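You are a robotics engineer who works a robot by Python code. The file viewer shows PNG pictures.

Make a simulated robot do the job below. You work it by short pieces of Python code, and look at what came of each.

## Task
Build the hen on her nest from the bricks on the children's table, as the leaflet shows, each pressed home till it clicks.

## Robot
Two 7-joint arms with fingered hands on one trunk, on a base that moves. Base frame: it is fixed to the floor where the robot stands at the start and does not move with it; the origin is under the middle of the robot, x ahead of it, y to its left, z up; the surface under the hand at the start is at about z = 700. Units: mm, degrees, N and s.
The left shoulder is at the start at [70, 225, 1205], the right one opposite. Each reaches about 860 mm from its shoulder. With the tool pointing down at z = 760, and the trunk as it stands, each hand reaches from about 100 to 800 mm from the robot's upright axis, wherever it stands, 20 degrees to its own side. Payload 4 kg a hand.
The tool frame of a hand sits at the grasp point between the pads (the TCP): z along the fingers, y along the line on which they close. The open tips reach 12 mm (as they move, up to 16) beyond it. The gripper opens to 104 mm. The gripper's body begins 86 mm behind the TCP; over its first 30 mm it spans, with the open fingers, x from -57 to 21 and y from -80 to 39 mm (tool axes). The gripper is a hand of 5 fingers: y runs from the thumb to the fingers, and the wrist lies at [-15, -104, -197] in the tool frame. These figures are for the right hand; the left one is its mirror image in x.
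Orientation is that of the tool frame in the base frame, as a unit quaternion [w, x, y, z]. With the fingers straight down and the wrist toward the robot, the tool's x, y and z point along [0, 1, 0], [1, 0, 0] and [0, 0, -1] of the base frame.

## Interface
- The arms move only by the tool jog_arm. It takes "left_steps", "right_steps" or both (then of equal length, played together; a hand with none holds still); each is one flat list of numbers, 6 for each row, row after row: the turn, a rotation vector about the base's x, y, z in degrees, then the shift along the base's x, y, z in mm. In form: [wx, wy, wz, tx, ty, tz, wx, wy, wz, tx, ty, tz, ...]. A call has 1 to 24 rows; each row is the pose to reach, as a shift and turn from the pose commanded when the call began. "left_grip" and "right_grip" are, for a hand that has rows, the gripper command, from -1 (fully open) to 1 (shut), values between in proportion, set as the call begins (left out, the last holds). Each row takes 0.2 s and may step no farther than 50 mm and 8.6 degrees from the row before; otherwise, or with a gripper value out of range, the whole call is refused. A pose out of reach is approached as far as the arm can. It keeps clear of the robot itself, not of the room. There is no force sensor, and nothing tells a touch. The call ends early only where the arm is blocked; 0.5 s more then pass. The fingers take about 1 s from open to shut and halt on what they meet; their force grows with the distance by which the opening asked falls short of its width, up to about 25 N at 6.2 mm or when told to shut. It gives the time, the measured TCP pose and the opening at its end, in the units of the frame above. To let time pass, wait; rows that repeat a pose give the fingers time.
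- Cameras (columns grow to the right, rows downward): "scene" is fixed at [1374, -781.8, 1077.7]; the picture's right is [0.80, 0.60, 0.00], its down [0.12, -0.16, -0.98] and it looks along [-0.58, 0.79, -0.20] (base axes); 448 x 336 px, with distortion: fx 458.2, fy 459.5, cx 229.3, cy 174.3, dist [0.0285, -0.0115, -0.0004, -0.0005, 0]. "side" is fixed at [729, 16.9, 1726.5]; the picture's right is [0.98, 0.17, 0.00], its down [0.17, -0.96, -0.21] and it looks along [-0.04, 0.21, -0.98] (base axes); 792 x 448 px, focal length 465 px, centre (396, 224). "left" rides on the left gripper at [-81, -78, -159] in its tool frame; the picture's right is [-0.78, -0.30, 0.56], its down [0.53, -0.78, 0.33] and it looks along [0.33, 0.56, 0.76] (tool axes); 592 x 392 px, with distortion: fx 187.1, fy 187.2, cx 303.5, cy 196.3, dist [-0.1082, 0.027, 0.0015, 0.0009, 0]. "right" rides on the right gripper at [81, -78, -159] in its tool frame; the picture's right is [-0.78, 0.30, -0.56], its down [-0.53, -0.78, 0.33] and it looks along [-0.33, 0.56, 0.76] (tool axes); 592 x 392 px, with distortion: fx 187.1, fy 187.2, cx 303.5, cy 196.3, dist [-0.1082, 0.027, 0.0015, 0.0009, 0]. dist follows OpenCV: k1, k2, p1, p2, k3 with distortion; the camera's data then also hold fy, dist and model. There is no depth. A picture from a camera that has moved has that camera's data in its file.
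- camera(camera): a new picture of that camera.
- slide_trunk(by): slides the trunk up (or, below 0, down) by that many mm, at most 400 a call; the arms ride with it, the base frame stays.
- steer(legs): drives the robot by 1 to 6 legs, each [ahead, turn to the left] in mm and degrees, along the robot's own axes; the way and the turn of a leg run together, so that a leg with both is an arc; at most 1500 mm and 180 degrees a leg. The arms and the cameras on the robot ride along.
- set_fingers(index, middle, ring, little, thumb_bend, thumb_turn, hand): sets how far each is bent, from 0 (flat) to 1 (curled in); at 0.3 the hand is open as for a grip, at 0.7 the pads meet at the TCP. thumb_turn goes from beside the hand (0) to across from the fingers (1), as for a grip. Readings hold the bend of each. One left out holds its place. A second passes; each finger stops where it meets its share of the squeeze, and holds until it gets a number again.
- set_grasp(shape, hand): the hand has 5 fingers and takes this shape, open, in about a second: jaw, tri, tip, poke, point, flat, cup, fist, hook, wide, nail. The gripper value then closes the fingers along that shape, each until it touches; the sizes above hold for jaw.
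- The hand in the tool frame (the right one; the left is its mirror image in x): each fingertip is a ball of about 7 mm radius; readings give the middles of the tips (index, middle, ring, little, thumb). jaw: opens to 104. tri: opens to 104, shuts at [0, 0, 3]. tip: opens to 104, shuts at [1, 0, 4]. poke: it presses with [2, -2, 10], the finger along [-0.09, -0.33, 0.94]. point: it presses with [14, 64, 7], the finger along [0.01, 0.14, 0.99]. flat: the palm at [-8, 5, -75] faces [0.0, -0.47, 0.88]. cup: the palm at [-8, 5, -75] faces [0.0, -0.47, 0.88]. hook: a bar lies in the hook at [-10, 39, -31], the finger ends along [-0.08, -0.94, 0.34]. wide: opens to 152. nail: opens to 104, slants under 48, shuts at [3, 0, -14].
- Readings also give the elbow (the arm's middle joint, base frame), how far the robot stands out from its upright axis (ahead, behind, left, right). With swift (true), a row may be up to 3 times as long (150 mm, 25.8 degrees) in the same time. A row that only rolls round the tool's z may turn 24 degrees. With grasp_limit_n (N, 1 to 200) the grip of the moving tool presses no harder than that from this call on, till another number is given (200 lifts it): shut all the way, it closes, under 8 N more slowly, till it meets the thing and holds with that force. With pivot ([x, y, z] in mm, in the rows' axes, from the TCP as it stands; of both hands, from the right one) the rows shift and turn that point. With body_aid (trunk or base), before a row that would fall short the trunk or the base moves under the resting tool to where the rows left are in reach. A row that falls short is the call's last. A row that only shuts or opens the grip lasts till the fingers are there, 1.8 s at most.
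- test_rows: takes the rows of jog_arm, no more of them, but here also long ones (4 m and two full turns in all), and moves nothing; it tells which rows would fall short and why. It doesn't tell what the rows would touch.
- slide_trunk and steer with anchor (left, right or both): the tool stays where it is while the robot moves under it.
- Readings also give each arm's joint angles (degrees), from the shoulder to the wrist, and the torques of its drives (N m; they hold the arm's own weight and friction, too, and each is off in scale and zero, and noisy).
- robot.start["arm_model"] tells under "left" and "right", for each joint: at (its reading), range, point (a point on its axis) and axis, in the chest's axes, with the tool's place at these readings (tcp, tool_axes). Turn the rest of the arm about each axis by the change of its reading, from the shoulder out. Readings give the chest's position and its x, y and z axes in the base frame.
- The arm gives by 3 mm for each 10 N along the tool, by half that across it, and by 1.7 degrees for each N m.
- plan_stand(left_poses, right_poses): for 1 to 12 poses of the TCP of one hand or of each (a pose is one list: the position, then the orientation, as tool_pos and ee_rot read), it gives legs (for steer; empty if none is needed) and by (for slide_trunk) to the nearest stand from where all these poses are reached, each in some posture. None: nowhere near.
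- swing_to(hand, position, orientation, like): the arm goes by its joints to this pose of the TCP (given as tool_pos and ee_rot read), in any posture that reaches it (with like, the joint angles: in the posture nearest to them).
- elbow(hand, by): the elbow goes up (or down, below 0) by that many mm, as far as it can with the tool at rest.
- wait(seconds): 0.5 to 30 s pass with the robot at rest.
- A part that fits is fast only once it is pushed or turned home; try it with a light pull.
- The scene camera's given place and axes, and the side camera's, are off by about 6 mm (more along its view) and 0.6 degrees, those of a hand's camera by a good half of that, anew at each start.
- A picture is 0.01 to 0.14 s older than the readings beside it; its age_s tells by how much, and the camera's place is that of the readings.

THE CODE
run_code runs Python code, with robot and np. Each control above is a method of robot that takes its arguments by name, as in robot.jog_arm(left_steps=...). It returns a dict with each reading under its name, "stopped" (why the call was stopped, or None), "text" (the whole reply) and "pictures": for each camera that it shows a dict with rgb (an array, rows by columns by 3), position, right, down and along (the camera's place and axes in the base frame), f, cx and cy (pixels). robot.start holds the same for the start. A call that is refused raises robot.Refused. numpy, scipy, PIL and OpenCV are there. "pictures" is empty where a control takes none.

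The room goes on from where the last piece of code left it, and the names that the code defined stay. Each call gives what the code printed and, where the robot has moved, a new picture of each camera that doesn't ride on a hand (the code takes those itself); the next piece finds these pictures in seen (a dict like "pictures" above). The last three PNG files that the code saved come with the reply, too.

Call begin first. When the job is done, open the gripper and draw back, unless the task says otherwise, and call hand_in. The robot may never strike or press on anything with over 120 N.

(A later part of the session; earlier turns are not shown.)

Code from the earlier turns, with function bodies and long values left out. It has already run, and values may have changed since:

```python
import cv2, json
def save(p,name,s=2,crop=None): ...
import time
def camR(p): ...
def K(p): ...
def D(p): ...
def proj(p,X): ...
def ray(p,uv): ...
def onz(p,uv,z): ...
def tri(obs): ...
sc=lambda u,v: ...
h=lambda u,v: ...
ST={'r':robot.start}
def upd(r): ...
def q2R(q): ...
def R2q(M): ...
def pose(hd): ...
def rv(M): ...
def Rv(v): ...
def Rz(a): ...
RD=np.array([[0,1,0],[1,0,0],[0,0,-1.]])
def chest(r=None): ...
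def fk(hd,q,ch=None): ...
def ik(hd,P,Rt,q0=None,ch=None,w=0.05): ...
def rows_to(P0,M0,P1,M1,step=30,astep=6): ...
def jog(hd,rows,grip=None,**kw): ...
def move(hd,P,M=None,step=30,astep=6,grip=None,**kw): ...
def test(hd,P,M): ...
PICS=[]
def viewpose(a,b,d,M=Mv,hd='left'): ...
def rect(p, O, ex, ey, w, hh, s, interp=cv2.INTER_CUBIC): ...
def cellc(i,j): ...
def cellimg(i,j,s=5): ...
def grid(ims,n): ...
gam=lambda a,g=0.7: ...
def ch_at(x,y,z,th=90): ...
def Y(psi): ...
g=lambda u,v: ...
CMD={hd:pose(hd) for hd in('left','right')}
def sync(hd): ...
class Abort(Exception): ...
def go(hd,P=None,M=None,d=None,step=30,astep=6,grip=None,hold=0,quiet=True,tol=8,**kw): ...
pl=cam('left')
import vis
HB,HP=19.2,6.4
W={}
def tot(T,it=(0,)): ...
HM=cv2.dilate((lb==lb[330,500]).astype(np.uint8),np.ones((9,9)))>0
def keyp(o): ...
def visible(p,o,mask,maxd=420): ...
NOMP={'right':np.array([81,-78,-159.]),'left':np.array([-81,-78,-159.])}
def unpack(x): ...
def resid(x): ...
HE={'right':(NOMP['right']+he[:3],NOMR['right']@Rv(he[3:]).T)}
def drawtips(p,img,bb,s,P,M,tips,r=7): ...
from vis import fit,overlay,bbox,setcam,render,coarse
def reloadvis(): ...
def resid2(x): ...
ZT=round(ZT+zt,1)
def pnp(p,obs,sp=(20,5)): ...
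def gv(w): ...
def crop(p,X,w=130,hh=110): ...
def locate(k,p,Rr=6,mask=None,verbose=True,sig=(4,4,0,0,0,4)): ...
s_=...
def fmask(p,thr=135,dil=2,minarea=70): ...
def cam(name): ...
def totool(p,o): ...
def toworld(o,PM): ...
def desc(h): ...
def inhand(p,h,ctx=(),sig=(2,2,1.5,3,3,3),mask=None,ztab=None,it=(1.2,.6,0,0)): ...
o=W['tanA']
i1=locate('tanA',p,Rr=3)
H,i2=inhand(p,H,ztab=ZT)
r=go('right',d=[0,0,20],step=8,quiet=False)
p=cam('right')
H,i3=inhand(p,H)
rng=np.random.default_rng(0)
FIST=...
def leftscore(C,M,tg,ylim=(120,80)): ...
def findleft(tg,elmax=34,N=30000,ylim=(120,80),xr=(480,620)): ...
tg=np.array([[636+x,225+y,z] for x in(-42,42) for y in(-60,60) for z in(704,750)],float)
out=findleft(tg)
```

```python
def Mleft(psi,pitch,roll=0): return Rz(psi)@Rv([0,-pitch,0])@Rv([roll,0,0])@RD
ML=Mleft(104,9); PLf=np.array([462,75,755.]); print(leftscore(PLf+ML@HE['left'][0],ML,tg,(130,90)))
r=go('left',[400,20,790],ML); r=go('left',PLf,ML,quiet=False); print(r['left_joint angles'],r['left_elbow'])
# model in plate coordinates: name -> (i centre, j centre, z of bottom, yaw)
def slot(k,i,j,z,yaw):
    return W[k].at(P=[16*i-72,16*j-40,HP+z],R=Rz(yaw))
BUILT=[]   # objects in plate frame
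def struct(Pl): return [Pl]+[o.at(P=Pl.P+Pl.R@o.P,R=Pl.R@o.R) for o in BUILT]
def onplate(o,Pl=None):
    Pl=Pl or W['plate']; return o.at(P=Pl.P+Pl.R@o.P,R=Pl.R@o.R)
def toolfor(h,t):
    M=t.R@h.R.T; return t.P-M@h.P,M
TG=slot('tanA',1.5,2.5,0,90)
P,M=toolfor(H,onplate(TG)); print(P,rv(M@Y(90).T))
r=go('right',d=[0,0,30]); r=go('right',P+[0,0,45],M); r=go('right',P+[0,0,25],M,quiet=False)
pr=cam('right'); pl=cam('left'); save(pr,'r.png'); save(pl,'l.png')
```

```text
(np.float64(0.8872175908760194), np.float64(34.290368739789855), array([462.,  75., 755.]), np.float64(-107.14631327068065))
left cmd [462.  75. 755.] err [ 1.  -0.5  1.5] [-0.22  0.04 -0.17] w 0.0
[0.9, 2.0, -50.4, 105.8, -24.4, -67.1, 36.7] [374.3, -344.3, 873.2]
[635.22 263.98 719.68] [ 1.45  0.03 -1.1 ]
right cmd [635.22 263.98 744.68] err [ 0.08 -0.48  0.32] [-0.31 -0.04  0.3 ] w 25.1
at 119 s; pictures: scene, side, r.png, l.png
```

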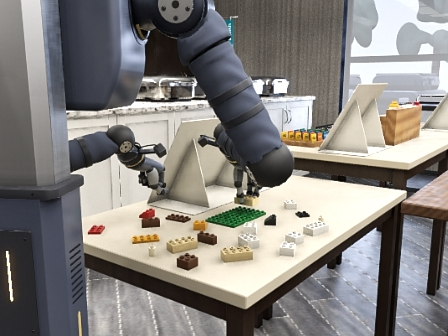

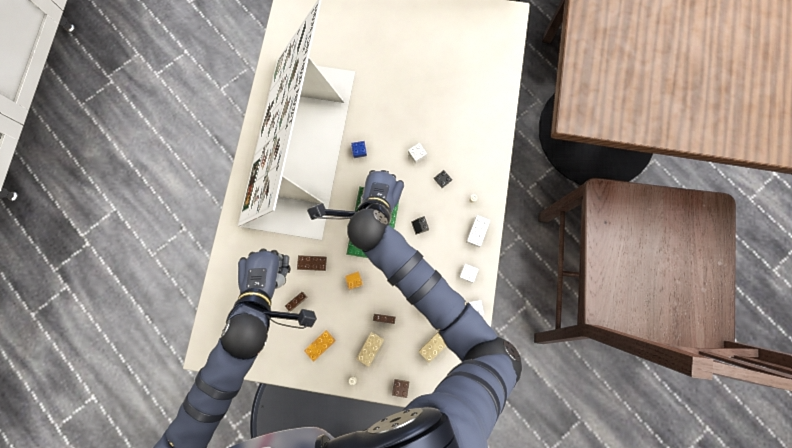

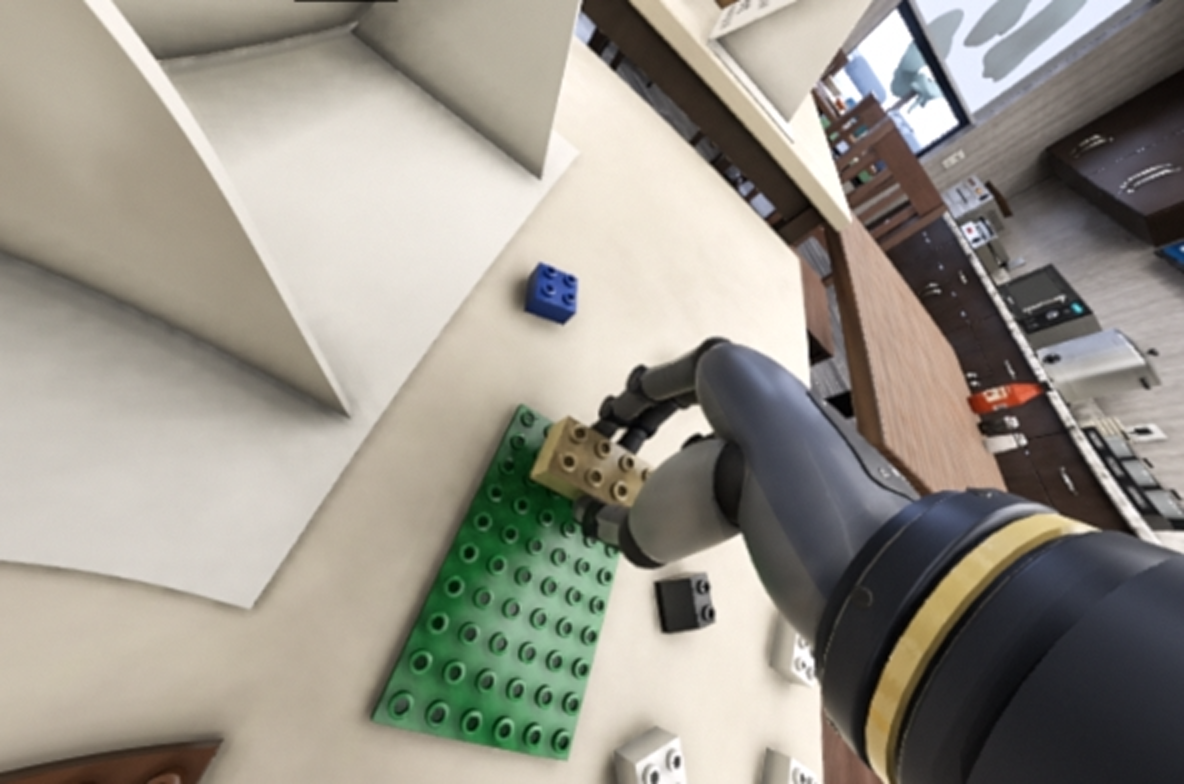

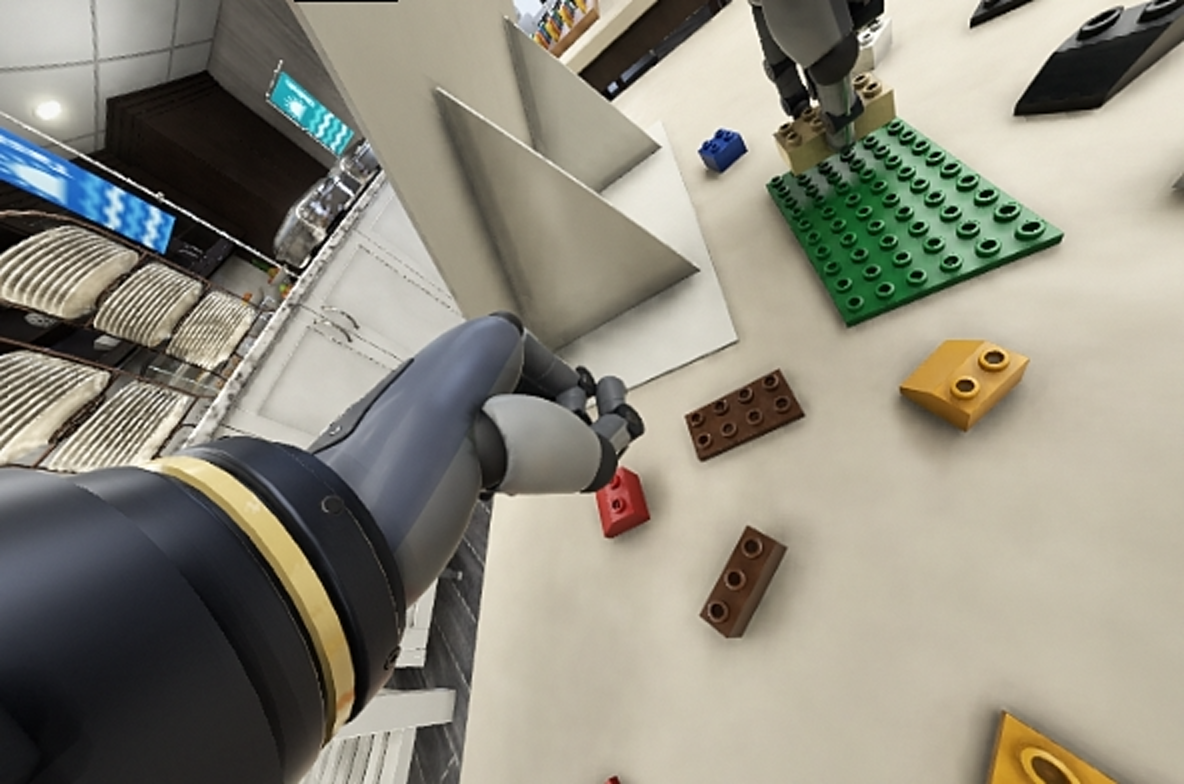

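```python
def anchor(p,ctx,m,Rr=4,sig=(3,3,3,.7,.7,.7),its=(1.0,0,0)):
    S=struct(W['plate']); d=np.zeros(3)
    if Rr:
        mm=m.copy()
        if ctx:
            bb=(0,0,592,392); mm|=cv2.dilate((render(p,ctx,bb)[1]>=0)[1::3,1::3].astype(np.uint8),np.ones((7,7)))>0
        d,_=coarse(p,S,mm,Rr=Rr,plane=False)
    f=fit(p,S,ctx=ctx,sig=sig,mask=m,iters=its,ztab=ZT,x0=np.r_[d,0,0,0])
    Mx=Rv(f['x'][3:]); c=f['c']
    q=setcam(p,c+Mx.T@(p['position']-c-f['x'][:3]),camR(p)@Mx)
    if 'tool' in p: q['tool']=(c+Mx.T@(p['tool'][0]-c-f['x'][:3]),Mx.T@p['tool'][1])
    return q,f
LC={'x':None}
def leftview():
    p=cam('left')
    if LC['x'] is not None and np.allclose(LC['key'],CMD['left'][0]): p=setcam(p,*LC['x']); p['known']=True
    return p
def joint(views,masks,b,ctx,sig=(3,3,3,3,3,3),its=(1.0,.5,0,0),group=None):
    c=b.w([0,0,0]); Pr=np.diag(1/np.array(sig,float)**2); Hs=Pr.copy(); g=np.zeros(6); fs=[]
    for p,m in zip(views,masks):
        f=fit(p,[b],ctx=ctx,sig=sig,mask=m,iters=its,c=c,ztab=ZT); fs.append(f)
        if f is None: continue
        Hs+=f['H']; g+=(f['H']+Pr)@f['x']
    x=np.linalg.solve(Hs,g); return b.moved(x,c),fs,np.sqrt(np.diag(np.linalg.inv(Hs)))
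def offs(b,t): return np.r_[b.P-t.P,rv(b.R@t.R.T)]
def show2(views,masks,b,S,name='a.png',w=120,hh=90,s=5):
    save(np.hstack([np.vstack(overlay(p,[b]+S,crop(p,b.P+[0,0,5],w,hh),s,mask=m)) for p,m in zip(views,masks)]),name,1)
LAST={}
def measure(held=True,b=None,maskf=None,name='a.png',sig=(2,2,2,2.5,2.5,2.5),Rr=3):
    global H
    t0=time.time(); pr=cam('right'); pl=leftview(); mf=maskf or fmask; ms=[mf(pr),mf(pl)]
    if held: b=toworld(H,pr['tool'])
    qr,f1=anchor(pr,[b],ms[0],Rr=Rr)
    if held: b=toworld(H,qr['tool'])
    ql,f2=anchor(pl,[b],ms[1],Rr=0 if pl.get('known') else 8,its=(0.5,0) if pl.get('known') else (1,0,0)); LC['x']=(ql['position'],camR(ql)); LC['key']=CMD['left'][0].copy()
    S=struct(W['plate']); t=onplate(TG)
    b,fs,sd=joint([qr,ql],ms,b,S,sig)
    b,fs,sd=joint([qr,ql],ms,b,S,tuple(np.array(sig)*0.5),its=(0,))
    if held: H=totool(qr,b)
    e=offs(b,t); r=ST['r']
    print('off xyz %s rot %s | views %s %s rms %.0f %.0f | anch %s rms %.0f %.0f | t %.0f'%(e[:3],e[3:],offs(fs[0]['objs'][0],t)[:3],offs(fs[1]['objs'][0],t)[:3],fs[0]['rms'],fs[1]['rms'],f1['x'][:3],f1['rms'],f2['rms'],time.time()-t0))
    if held: print('   ',desc(H),'read-cmd',pose('right')[0]-CMD['right'][0],'w',r['right_width'])
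    LAST.update(b=b,views=[qr,ql],ms=ms,e=e,anch=f1['x']); 
    if name: show2([qr,ql],ms,b,S,name)
    return e
def correct(zoff,gain=1.0,rot=True,**kw):
    b=LAST['b']; t=onplate(TG); P,M=CMD['right']; Mx=Rv(gain*rv(t.R@b.R.T)) if rot else np.eye(3)
    Pt,_=LAST['views'][0]['tool']; lever=Pt-b.P; d=(t.P+[0,0,zoff]-b.P)*[gain,gain,1]+Mx@lever-lever
    return go('right',P+d,Mx@M,step=8,**kw)
e=measure()
```

```text
off xyz [-1.18 -0.03 24.48] rot [ 0.62 -0.75 -0.15] | views [-1.42 -0.33 24.86] [-0.96  0.47 24.2 ] rms 17 25 | anch [-0.06 -0.44  1.14] rms 23 26 | t 15
    inhand P=[-0.05 -2.03 15.43] yaw=179.08 tilt(tool x,y)=[-0.19  1.1 ] read-cmd [ 0.08 -0.48  0.32] w 25.1
at 119 s; pictures: a.png
```

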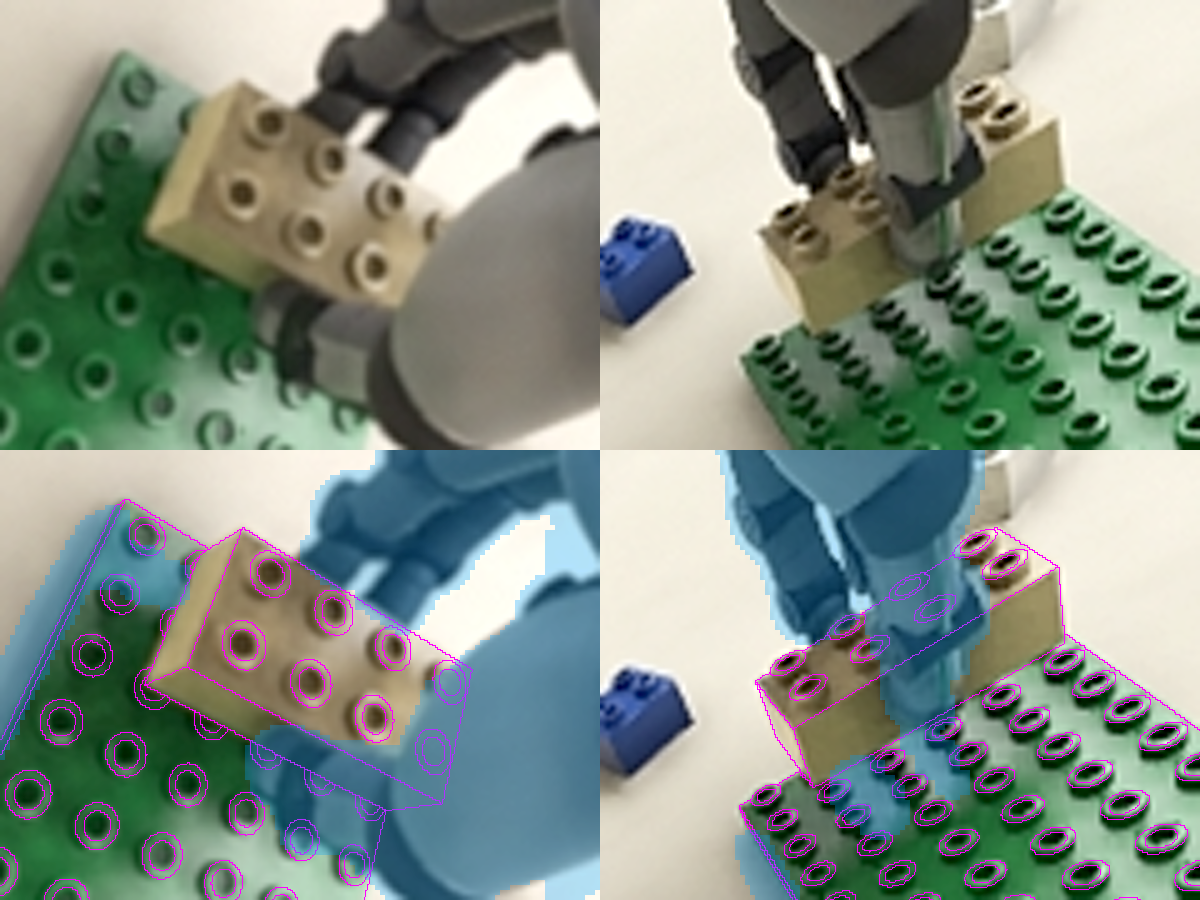

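```python
open('vis.py','a').write(r'''
def fit(p,group,ctx=(),sig=(3,3,3,2,2,2),mask=None,iters=(2.0,1.2,0.6,0,0,0),ztab=None,margin=4,focus=None,c=None,x0=None,rob=14,sp=18,maxextra=6,verbose=False):
    group=list(group); ctx=list(ctx); foc=group if focus is None else focus
    sig=np.array(sig,float); free=np.where(sig>0)[0]; x=np.zeros(6) if x0 is None else np.array(x0,float)
    if c is None: c=np.mean([o.w([0,0,o.H/2]) for o in foc],0)
    bb=bbox(p,[o.moved(x,c) for o in foc],margin+6); X0,Y0,X1,Y1=bb
    if X1-X0<6 or Y1-Y0<6: return None
    I0=p['rgb'][Y0:Y1,X0:X1].astype(np.float32); base=render(p,ctx,bb,None,len(group)); s0=BLUR[p['name']]
    hh,ww=I0.shape[:2]; yy,xx=np.mgrid[0:hh,0:ww]
    hx=np.maximum(0,1-abs(np.arange(ww)[:,None]/sp-np.arange(ww//sp+2)[None])); hy=np.maximum(0,1-abs(np.arange(hh)[:,None]/sp-np.arange(hh//sp+2)[None]))
    ok=np.ones(I0.shape[:2],bool) if mask is None else ~mask[Y0:Y1,X0:X1]
    rad=max(10,np.linalg.norm(np.vstack([o.corners() for o in foc])-c,axis=1).max()); nO=len(group)+len(ctx)
    if ztab is not None:
        d=raymap(p)[Y0*SS+1:Y1*SS:SS,X0*SS+1:X1*SS:SS]@camR(p); Cc=np.array(p['position']); Xt=Cc+d*((ztab-Cc[2])/np.minimum(d[...,2],-1e-3))[...,None]
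    sub=np.array([0,1,2,3,4,5,6,7,7,9,9,9,9,13]); cls=np.r_[np.concatenate([sub+NL*k for k in range(nO)]),NL*nO]
    iters=list(iters); nextra=0
    while iters:
        eb=iters.pop(0); s=np.hypot(s0,eb); okf=ok.astype(np.float32)[...,None]
        I=I0 if eb==0 else cv2.GaussianBlur(I0*okf,(0,0),eb)/(cv2.GaussianBlur(okf,(0,0),eb)[...,None]+1e-4)
        cur=[o.moved(x,c) for o in group]; T,L=render(p,cur,bb,base); Lf=(L>=0)&(L<NL*len(group))
        if focus is not None: Lf&=render(p,[o.moved(x,c) for o in foc],bb)[1]>=0
        mg=int(margin+eb*1.5); roi=(cv2.dilate(Lf[1::SS,1::SS].astype(np.uint8),cv2.getStructuringElement(cv2.MORPH_ELLIPSE,(2*mg+1,2*mg+1)))>0)&ok
        if roi.sum()<30: return None
        roi2=cv2.resize(cv2.dilate(roi.astype(np.uint8),np.ones((3,3))),None,fx=SS,fy=SS,interpolation=cv2.INTER_NEAREST)>0
        labs=np.unique(L[roi2]); F=[down((L==l).astype(np.float32),s)[roi] for l in labs]
        Bs=(hy[yy[roi]][:,:,None]*hx[xx[roi]][:,None,:]).reshape(roi.sum(),-1).astype(np.float32); ex=[]; exi=[]
        for k in np.unique(cls[labs]):
            f=sum(ff for l,ff in zip(labs,F) if cls[l]==k)
            if f.sum()<40: continue
            use=np.where(f@Bs>3)[0]; ex.append(f[:,None]*Bs[:,use]); exi+=[(k,u) for u in use]
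        ao=np.zeros((hh,ww))
        if ztab is not None and labs[0]<0:
            dist=np.full((hh,ww),1e3)
            for o in cur+ctx:
                if o.P[2]<ztab+4:
                    q=(Xt-o.P)@o.R; dist=np.minimum(dist,np.hypot(np.maximum(abs(q[...,0])-o.nx*8,0),np.maximum(abs(q[...,1])-o.ny*8,0)))
            ao=np.exp(-dist/6)
        A=np.hstack([np.stack(F,1)]+ex+[(F[0]*ao[roi])[:,None]]).astype(np.float64); y=I[roi].astype(np.float64); w=np.ones(len(y))
        lam=np.r_[np.full(len(F),0.03),np.full(len(exi),0.5),0.1]; pri=np.zeros((A.shape[1],3))
        for i,l in enumerate(labs):
            f=sum(ff for ll,ff in zip(labs,F) if ll//NL==l//NL); pri[i]=(f[:,None]*y).sum(0)/(f.sum()+1e-6)
        for it in range(2):
            Aw=A*w[:,None]; Ni=np.linalg.inv(Aw.T@A+np.diag(lam)); co=Ni@(Aw.T@y+lam[:,None]*pri); res=y-A@co; e=np.sqrt((res**2).mean(1))
            if it==0: w=1/(1+(e/rob)**2)
        if len(free)==0: H=np.zeros((0,0)); continue
        lut=np.zeros((NL*nO+1,3),np.float32); lut[:]=y.mean(0)
        for k in range(nO):
            ii=[i for i,l in enumerate(labs) if l//NL==k]
            if ii: lut[k*NL:(k+1)*NL]=pri[ii[0]]
        lut[labs]=co[:len(F)]; fld=np.zeros((NL*nO+1,hy.shape[1]*hx.shape[1],3),np.float32)
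        for i,(k,u) in enumerate(exi): fld[k,u]=co[len(F)+i]
        nxg=hx.shape[1]
        def col(l,py,px):
            gy=py//sp; gx=px//sp; fy=(py/sp-gy)[:,None]; fx=(px/sp-gx)[:,None]; k=cls[l]; u=gy*nxg+gx
            return lut[l]+fld[k,u]*(1-fy)*(1-fx)+fld[k,u+1]*(1-fy)*fx+fld[k,u+nxg]*fy*(1-fx)+fld[k,u+nxg+1]*fy*fx+((l<0)*ao[py,px])[:,None]*co[-1]
        J=[]; hs=0.45*max(1,np.linalg.norm(c-p['position'])/220)
        for k in free:
            h=hs if k<3 else np.degrees(1.8*hs/rad); dx=np.zeros(6); dx[k]=h
            Lp=render(p,[o.moved(x+dx,c) for o in group],bb,base)[1]; Lm=render(p,[o.moved(x-dx,c) for o in group],bb,base)[1]
            ys,xs=np.nonzero(Lp!=Lm); Dm=np.zeros(Lp.shape+(3,),np.float32); Dm[ys,xs]=col(Lp[ys,xs],ys//SS,xs//SS)-col(Lm[ys,xs],ys//SS,xs//SS)
            J.append(down(Dm,s)[roi]/(2*h))
        J=np.array(J,np.float64); J=np.array([j-A@(Ni@(Aw.T@j)) for j in J])
        var=max((w*e**2).sum()/w.sum(),4)*3*8*max(1,s*s)
        H=np.einsum('anc,bnc,n->ab',J,J,w)/var; g=np.einsum('anc,nc,n->a',J,res,w)/var
        st=np.linalg.solve(H+np.diag(1/sig[free]**2),g-x[free]/sig[free]**2); x[free]+=st*1.2
        if verbose: print(eb,np.round(x,2),round(float(np.sqrt((e**2).mean())),2))
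        if not iters and nextra<maxextra and np.abs(st*np.where(free<3,1,rad/57.)).max()>0.06: iters.append(0); nextra+=1
    syn=I0.copy()*0.4; syn[roi]=A@co; Hf=np.zeros((6,6)); Hf[np.ix_(free,free)]=H
    return dict(x=x,c=c,objs=[o.moved(x,c) for o in group],H=Hf,rms=float(np.sqrt((e**2).mean())),cost=float(np.log1p((e/rob)**2).mean()),n=int(roi.sum()),bb=bb,syn=np.clip(syn,0,255).astype(np.uint8),sd=np.sqrt(np.diag(np.linalg.inv(H+np.diag(1/sig[free]**2)))) if len(free) else None)
''')
reloadvis()
ims=[]
for q,m in zip(LAST['views'],LAST['ms']):
    t0=time.time(); f=fit(q,[W['plate']],ctx=[LAST['b']],sig=(3,3,3,.7,.7,.7),mask=m,iters=(1.5,1,0.5,0),ztab=ZT,verbose=True); print(time.time()-t0)
    a,b=overlay(q,f['objs']+[LAST['b']],f['bb'],4); ims.append(np.hstack([b,cv2.resize(f['syn'],None,fx=4,fy=4,interpolation=cv2.INTER_CUBIC)]))
save(ims[0],'a.png',1); save(ims[1],'b.png',1)
```

```text
1.5 [-0.53 -0.28  0.56  0.16 -0.4   0.  ] 6.45
1 [-0.41 -0.18  0.45  0.27 -0.73  0.06] 7.64
0.5 [-0.21 -0.11  0.46  0.36 -0.8   0.09] 10.09
0 [-0.08 -0.06  0.47  0.39 -0.81  0.1 ] 10.8
0 [-0.   -0.05  0.38  0.38 -0.78  0.11] 10.56
0 [ 0.04 -0.05  0.32  0.39 -0.78  0.12] 10.54
10.141950845718384
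1.5 [-0.61 -0.69  0.19 -0.55  0.05  0.02] 8.35
1 [-0.68 -0.95  0.44 -0.62  0.03  0.03] 10.72
0.5 [-0.59 -1.02  0.66 -0.54  0.06  0.06] 17.79
0 [-0.5  -1.04  0.8  -0.51  0.05  0.03] 21.51
0 [-0.46 -1.07  0.92 -0.48  0.03  0.01] 20.36
0 [-0.4  -1.05  0.96 -0.46 -0.02 -0.  ] 19.6
0 [-0.38 -1.02  0.98 -0.44 -0.04  0.  ] 19.19
7.355384111404419
at 119 s; pictures: a.png, b.png
```

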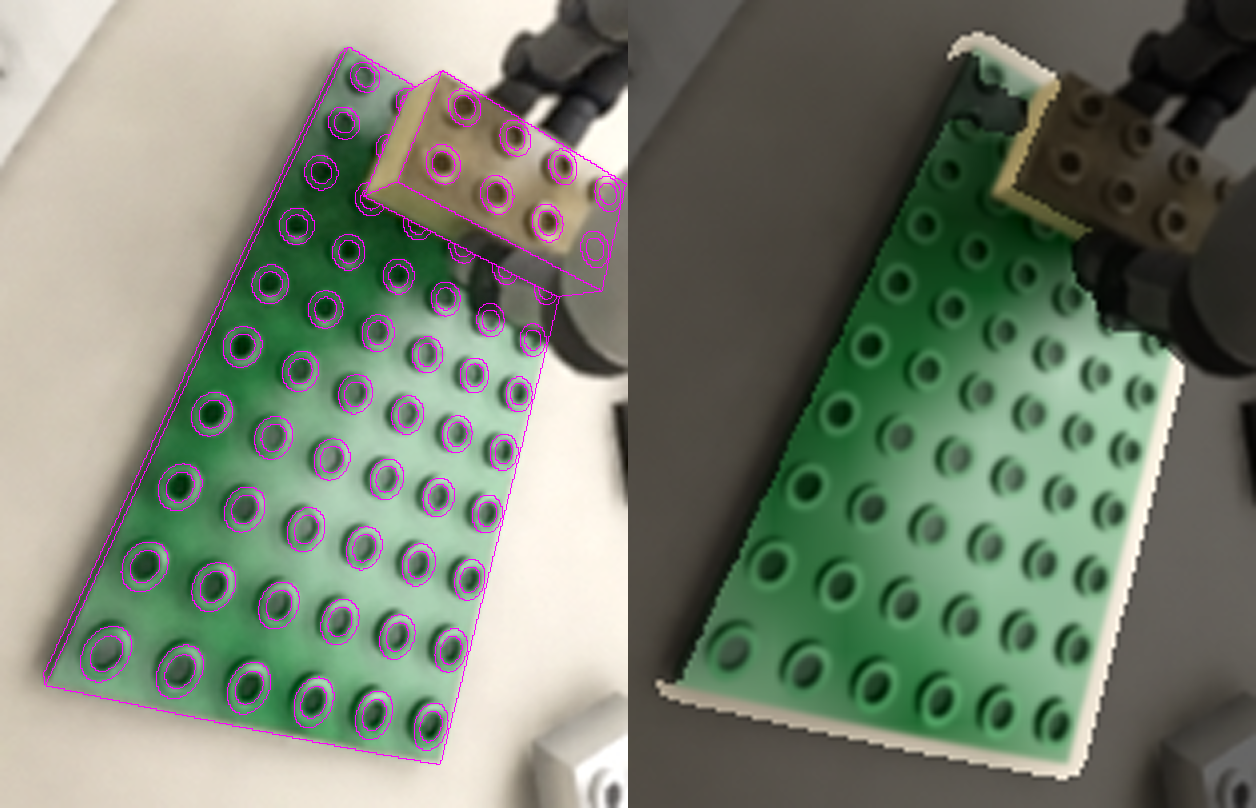

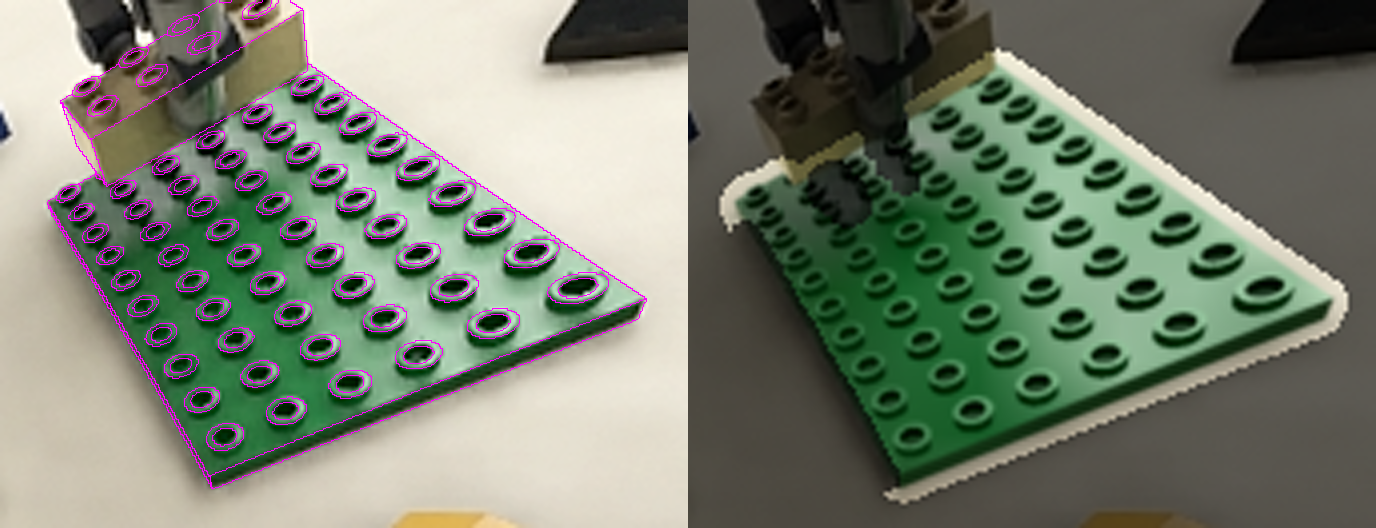

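```python
def capsule(m,p,A,B,ra,rb):
    for t in np.linspace(0,1,9):
        X=A+(B-A)*t; r=ra+(rb-ra)*t; d=X-p['position']
        if d@camR(p)[2]<30: continue
        e=np.cross(d,[0.1,0.2,1.]); e/=np.linalg.norm(e); e2=np.cross(d,e); e2/=np.linalg.norm(e2); a=np.linspace(0,2*np.pi,14)
        cv2.fillPoly(m,[np.round(np.clip(vis.proj(p,X+r*(np.outer(np.cos(a),e)+np.outer(np.sin(a),e2))),-2000,2000)).astype(np.int32)],1)
def handregion(p,grow=1.0):
    st=p['st']; P,M=p['tool'] if p['name']=='right' else (np.array(st['right_tool_pos']),q2R(st['right_ee_rot']))
    m=np.zeros(p['rgb'].shape[:2],np.uint8); tips=np.array(st['right_fingertips'],float); w=lambda v:P+M@np.array(v,float)
    for i in range(4):
        t=tips[i]; mid=[t[0],max(t[1]+14,32),min(t[2],0)-38] if t[2]>-35 else [t[0],25,-45]
        capsule(m,p,w(t),w(mid),12*grow,20*grow); capsule(m,p,w(mid),w([8-17*i,15,-95]),20*grow,24*grow)
    t=tips[4]; mid=[t[0],min(t[1]-12,-38),-45]
    capsule(m,p,w(t),w(mid),14*grow,22*grow); capsule(m,p,w(mid),w([0,-45,-105]),24*grow,30*grow); capsule(m,p,w([-15,0,-100]),w([-15,-90,-180]),50,55)
    return m>0
def fmask(p,thr=135,dil=2,minarea=50):
    a=cv2.GaussianBlur(p['rgb'].astype(np.float32),(0,0),0.6); mx=a.max(2); mn=a.min(2); reg=handregion(p)
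    m=(mx<thr)&(mx-mn<0.22*mx+7)&reg
    m=cv2.morphologyEx(m.astype(np.uint8),cv2.MORPH_OPEN,np.ones((3,3)))
    n,lb,st,_=cv2.connectedComponentsWithStats(m); m=np.isin(lb,[i for i in range(1,n) if st[i,4]>=minarea]).astype(np.uint8)
    m=cv2.morphologyEx(m,cv2.MORPH_CLOSE,np.ones((5,5)))
    m=cv2.dilate(m,cv2.getStructuringElement(cv2.MORPH_ELLIPSE,(2*dil+1,2*dil+1)))>0; m[:4]=True
    if p['name']=='right': m[:,345:]|=HM[:,345:]
    return m
LC['x']=None
e=measure(name=None)
r=correct(7.5); e=measure()
```

```text
off xyz [-1.29 -0.69 26.49] rot [ 0.74 -1.82 -0.34] | views [-1.18 -0.65 25.42] [-0.78  0.42 26.24] rms 13 19 | anch [ 0.05 -0.48  1.37] rms 11 27 | t 22
    inhand P=[ 0.39 -2.87 12.87] yaw=179.13 tilt(tool x,y)=[1.62 0.58] read-cmd [ 0.08 -0.48  0.32] w 25.1
off xyz [0.6  1.93 5.07] rot [ 0.29  0.65 -0.18] | views [0.18 1.29 6.16] [0.74 2.49 4.67] rms 11 15 | anch [ 0.77 -1.    1.46] rms 10 18 | t 27
    inhand P=[-0.3  -1.67 15.36] yaw=179.00 tilt(tool x,y)=[0.74 0.33] read-cmd [ 1.09 -0.54  0.86] w 25.1
at 120 s; pictures: scene, side, a.png
```

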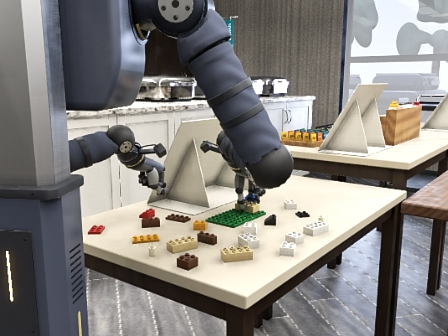

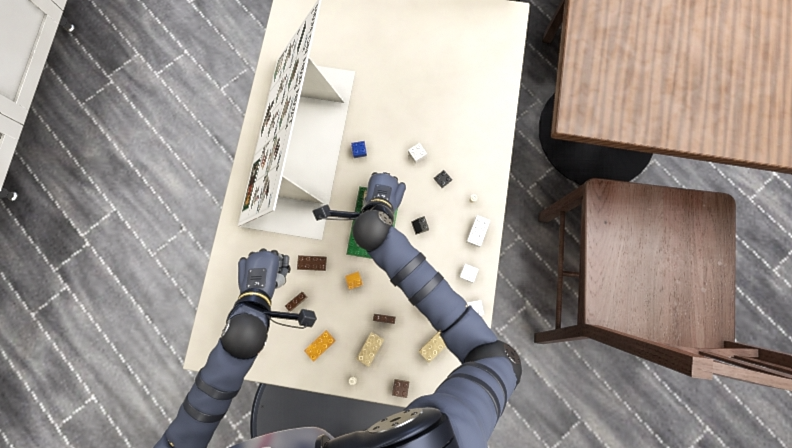

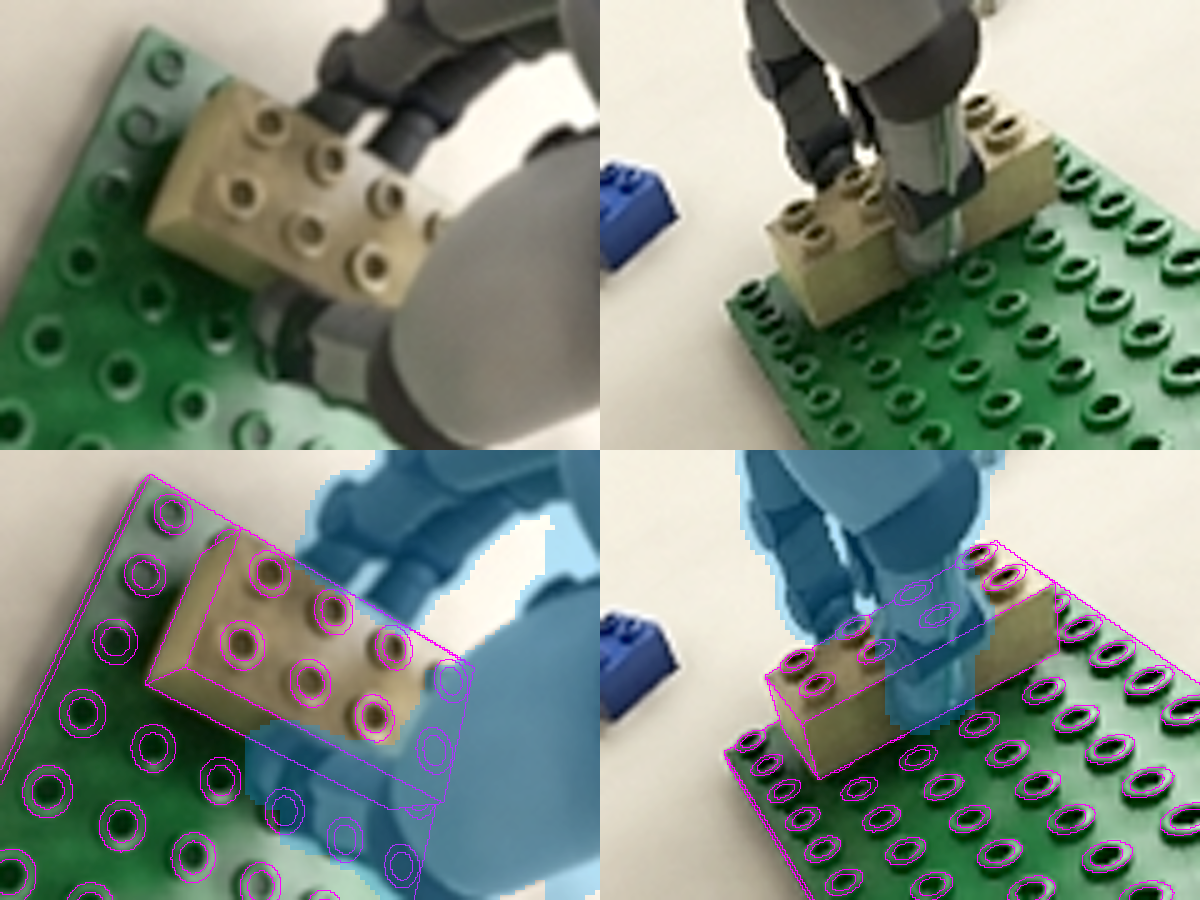

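```python
RC={'d':np.zeros(3)}
def anchor(p,ctx,m,Rr=0,sig=(3,3,3,.7,.7,.7),its=(1.0,0,0),d=None,maxextra=5):
    S=struct(W['plate']); d=np.zeros(3) if d is None else d
    if Rr:
        mm=m.copy()
        if ctx: mm|=cv2.dilate((render(p,ctx,(0,0,592,392))[1]>=0)[1::3,1::3].astype(np.uint8),np.ones((7,7)))>0
        d,_=coarse(p,S,mm,Rr=Rr,plane=False)
    f=fit(p,S,ctx=ctx,sig=sig,mask=m,iters=its,ztab=ZT,x0=np.r_[d,0,0,0],maxextra=maxextra)
    Mx=Rv(f['x'][3:]); c=f['c']
    q=setcam(p,c+Mx.T@(p['position']-c-f['x'][:3]),camR(p)@Mx)
    if 'tool' in p: q['tool']=(c+Mx.T@(p['tool'][0]-c-f['x'][:3]),Mx.T@p['tool'][1])
    return q,f
def measure(held=True,b=None,maskf=None,name='a.png',sig=(2,2,2,2.5,2.5,2.5),Rr=0):
    global H
    t0=time.time(); pr=cam('right'); pl=leftview(); mf=maskf or fmask; ms=[mf(pr),mf(pl)]
    if held: b=toworld(H,pr['tool']); b=b.at(P=b.P-RC['d'])
    qr,f1=anchor(pr,[b.at(P=b.P+RC['d'])],ms[0],Rr=Rr,d=RC['d'],its=(1.5,.8,0),maxextra=3); RC['d']=f1['x'][:3].copy()
    if held: b=toworld(H,qr['tool'])
    ql,f2=anchor(pl,[b],ms[1],Rr=0 if pl.get('known') else 8,its=(0,) if pl.get('known') else (2,1.5,1,.5,0),maxextra=3 if pl.get('known') else 6); LC['x']=(ql['position'],camR(ql)); LC['key']=CMD['left'][0].copy()
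    S=struct(W['plate']); t=onplate(TG)
    b,fs,sd=joint([qr,ql],ms,b,S,sig)
    b,fs,sd=joint([qr,ql],ms,b,S,tuple(np.array(sig)*0.5),its=(0,))
    if held: H=totool(qr,b)
    e=offs(b,t); r=ST['r']
    print('off xyz %s rot %s | views %s %s rms %.0f %.0f | anch %s %s rms %.0f %.0f | t %.0f'%(e[:3],e[3:],offs(fs[0]['objs'][0],t)[:3],offs(fs[1]['objs'][0],t)[:3],fs[0]['rms'],fs[1]['rms'],f1['x'][:3],f2['x'][:3],f1['rms'],f2['rms'],time.time()-t0))
    if held: print('   ',desc(H),'read-cmd',pose('right')[0]-CMD['right'][0],'w',r['right_width'])
    LAST.update(b=b,views=[qr,ql],ms=ms,e=e,anch=f1['x']); 
    if name: show2([qr,ql],ms,b,S,name)
    return e
r=correct(5.5); e=measure()
```

```text
off xyz [ 0.06 -1.19  4.76] rot [-0.7  -0.95 -0.61] | views [-0.74 -2.03  6.22] [ 0.35 -0.22  4.07] rms 12 15 | anch [ 0.5  -0.84  1.74] [ 0.05 -0.05  0.04] rms 10 18 | t 18
    inhand P=[-0.83 -1.86 15.43] yaw=179.93 tilt(tool x,y)=[1.93 1.02] read-cmd [ 0.38 -1.08  0.23] w 24.3
at 121 s; pictures: scene, side, a.png
```

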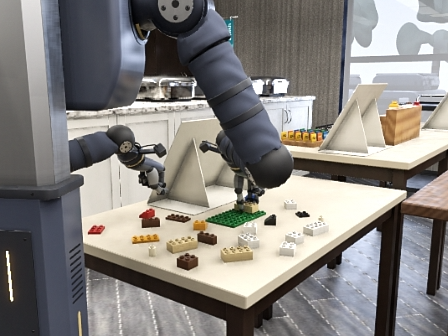

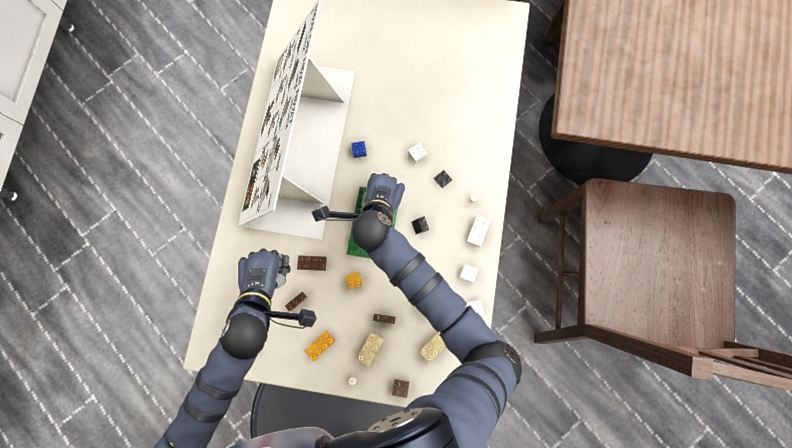

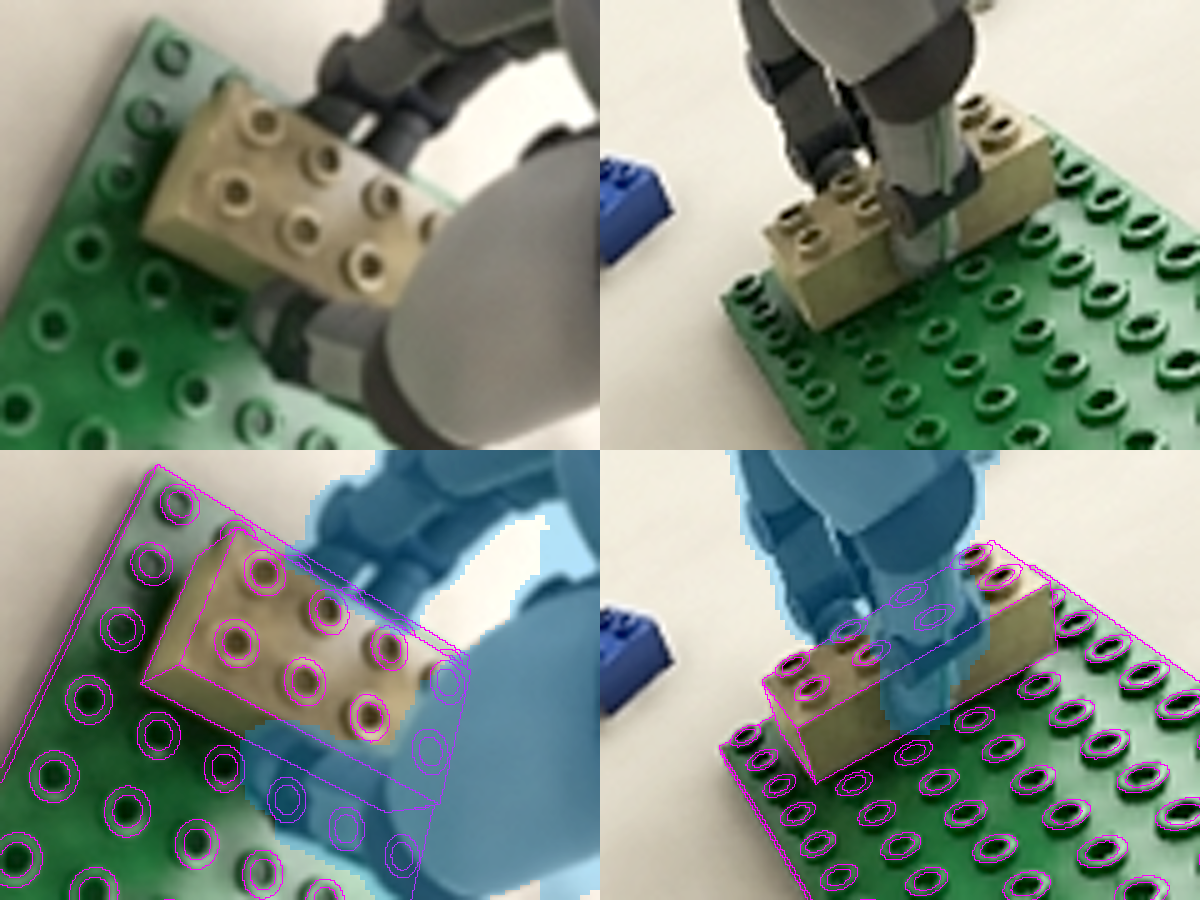

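```python
r=correct(3.5,gain=0.6,rot=False)
r=go('right',d=[0,0,-4],step=2,quiet=False); e=measure(); print(r['right_fingertips'][:2],r['right_fingertips'][4],r['right_joint torques'])
```

```text
right cmd [636.09 263.7  720.81] err [0.61 0.5  3.59] [0.17 0.18 0.25] w 24.3
off xyz [ 0.07 -0.02  3.24] rot [-0.67 -0.52 -0.36] | views [-0.26 -0.24  3.93] [0.07 0.02 3.11] rms 10 14 | anch [ 0.8  -0.03  1.61] [-0.1  -0.03  0.01] rms 10 16 | t 26
    inhand P=[-1.04 -1.94 15.08] yaw=-180.00 tilt(tool x,y)=[1.62 1.2 ] read-cmd [0.61 0.5  3.59] w 24.3
[[6.3, 17.8, 3.2], [-9.1, 18.9, 2.6]] [0.1, -22.3, 3.4] [4.94, 4.63, 2.53, 3.6, -0.11, 0.47, 0.02]
at 122 s; pictures: scene, side, a.png
```

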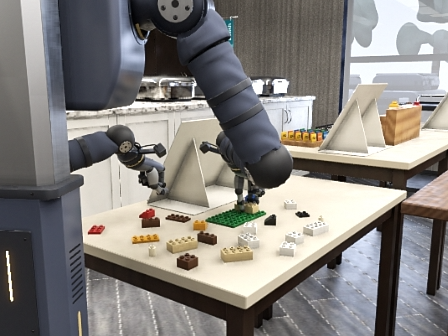

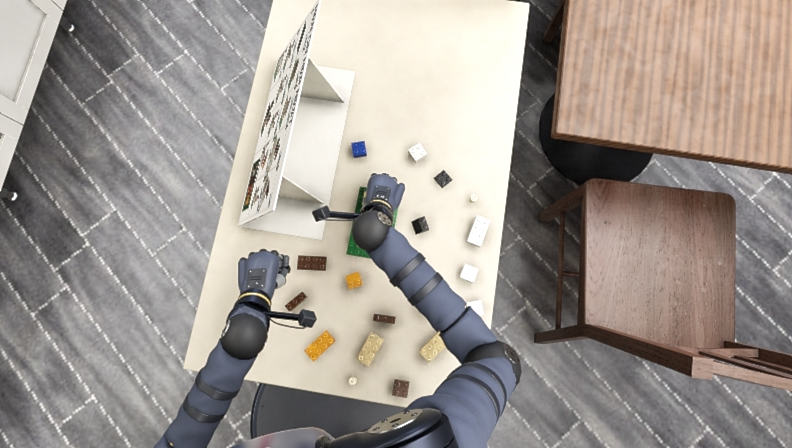

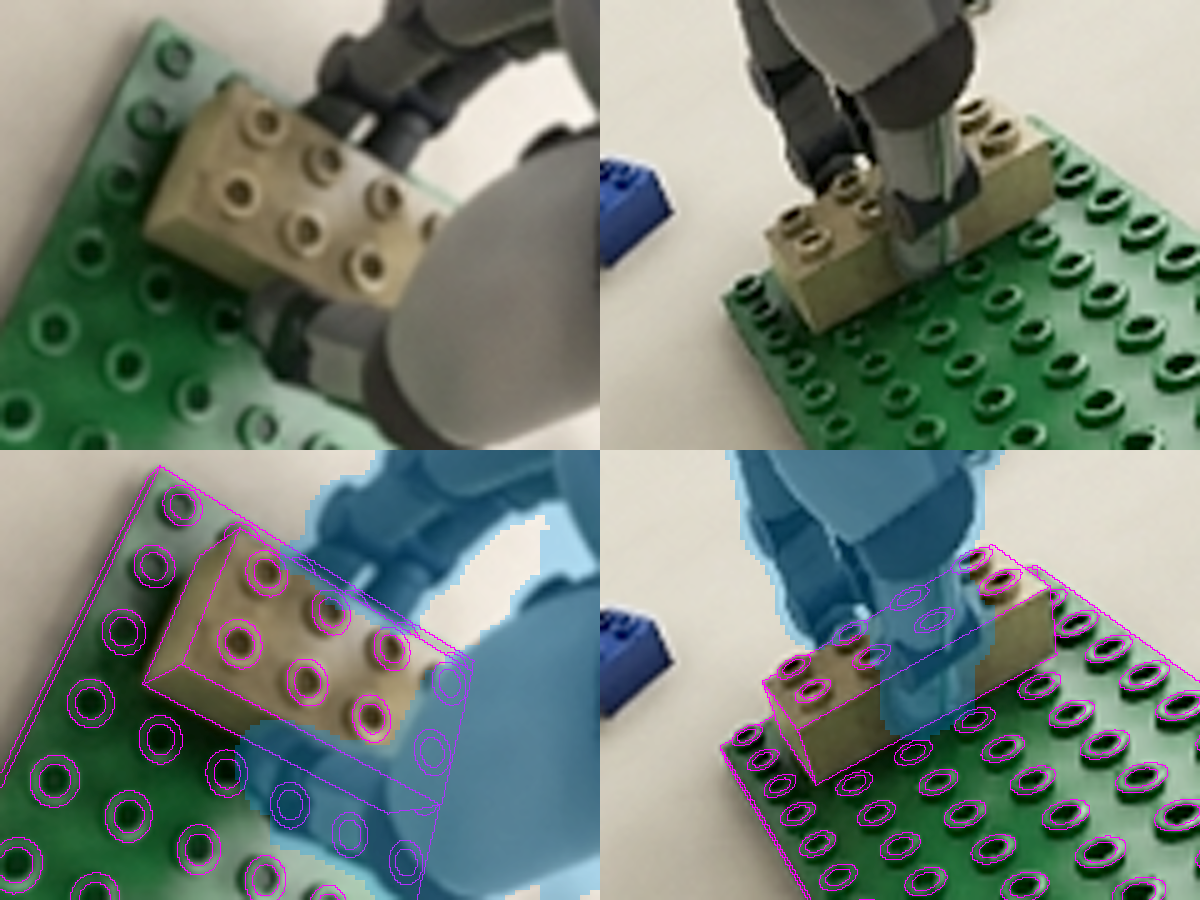

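```python
def stat(tag=''):
    r=ST['r']; p=pose('right')[0]; t=np.array(r['right_fingertips']); print(tag,'cmd z %.1f read %s err %s w %.1f tips z %s'%(CMD['right'][0][2],p,p-CMD['right'][0],r['right_width'],t[[0,1,4],2]),'tq',r['right_joint torques'][:4])
for k in range(3):
    r=go('right',d=[0,0,-3],step=2,tol=25,grasp_limit_n=25); stat()
e=measure()
```

```text
cmd z 717.8 read [636.3 265.  723.9] err [0.21 1.3  6.09] w 23.2 tips z [3.2 3.3 3.4] tq [3.92, 3.69, 1.78, 2.47]
 cmd z 714.8 read [636.  265.  723.5] err [-0.09  1.3   8.69] w 23.2 tips z [3.2 3.3 3.4] tq [2.83, 3.17, 0.78, 1.65]
 cmd z 711.8 read [637.2 263.8 721.8] err [1.11 0.1  9.99] w 24.8 tips z [4.2 3.3 3.4] tq [1.34, 2.69, -0.32, 0.54]
off xyz [0.15 0.01 2.2 ] rot [-0.65 -1.55  0.06] | views [-0.31 -0.49  3.48] [0.25 0.51 1.73] rms 11 14 | anch [ 1.75 -0.77  1.33] [-0.21  1.24 -0.88] rms 10 15 | t 25
    inhand P=[-1.55 -2.39 14.4 ] yaw=179.43 tilt(tool x,y)=[2.77 1.43] read-cmd [1.11 0.1  9.99] w 24.8
at 124 s; pictures: scene, side, a.png
```

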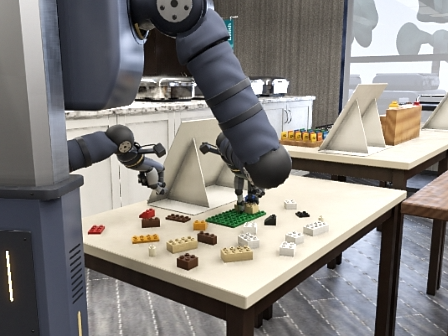

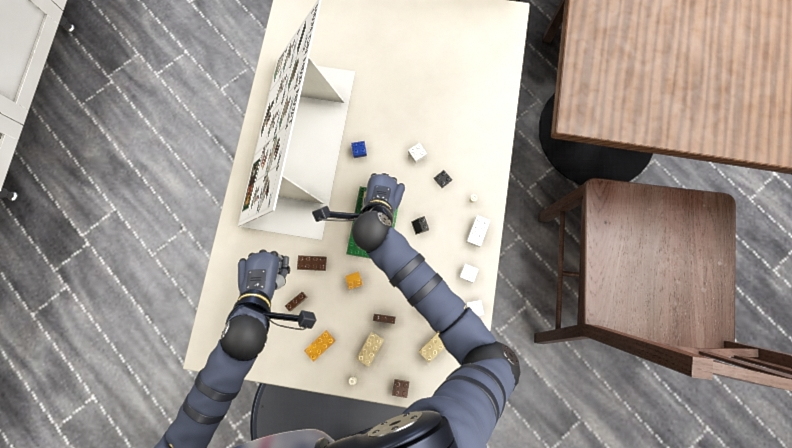

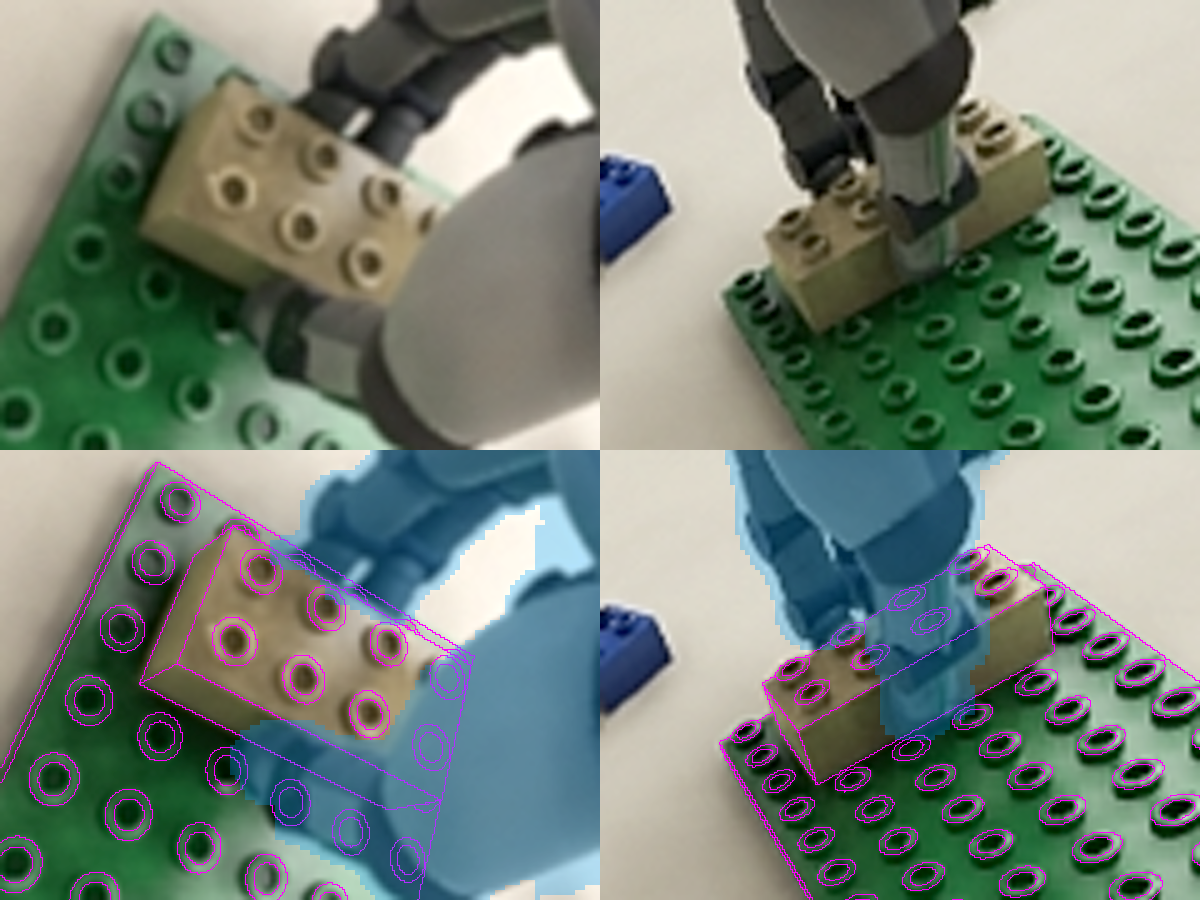

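```python
def force(r1,r0):
    q=np.array(r1['right_joint angles']); J=np.array([(fk('right',q+0.1*np.eye(7)[i])[0]-fk('right',q)[0])/np.radians(0.1)/1000 for i in range(7)])
    return np.linalg.lstsq(J,-(np.array(r1['right_joint torques'])-r0['right_joint torques']),rcond=None)[0]
rp=ST['r']
r=go('right',d=[0,0,10],step=4,tol=25); stat(); r=go('right',grip=gv(50),hold=1); stat(); print('force was',force(rp,r))
r=go('right',d=[0,0,30],step=10)
e=measure(held=False,b=LAST['b'])
```

```text
cmd z 721.8 read [635.8 263.7 723.1] err [-0.29  0.    1.29] w 24.0 tips z [4.2 3.2 3.4] tq [5.96, 4.1, 2.84, 4.73]
 cmd z 721.8 read [635.7 263.6 720.6] err [-0.39 -0.1  -1.21] w 49.6 tips z [4.4 4.1 2.7] tq [6.23, 5.06, 3.69, 5.71]
force was [ 4.4  -3.52 18.32]
off xyz [0.02 0.31 2.18] rot [-0.01 -1.59  0.1 ] | views [-0.11  0.11  2.6 ] [0.23 0.91 1.65] rms 10 15 | anch [-0.56 -0.24  1.69] [ 0.02 -1.36  0.49] rms 12 19 | t 22
at 128 s; pictures: scene, side, a.png
```

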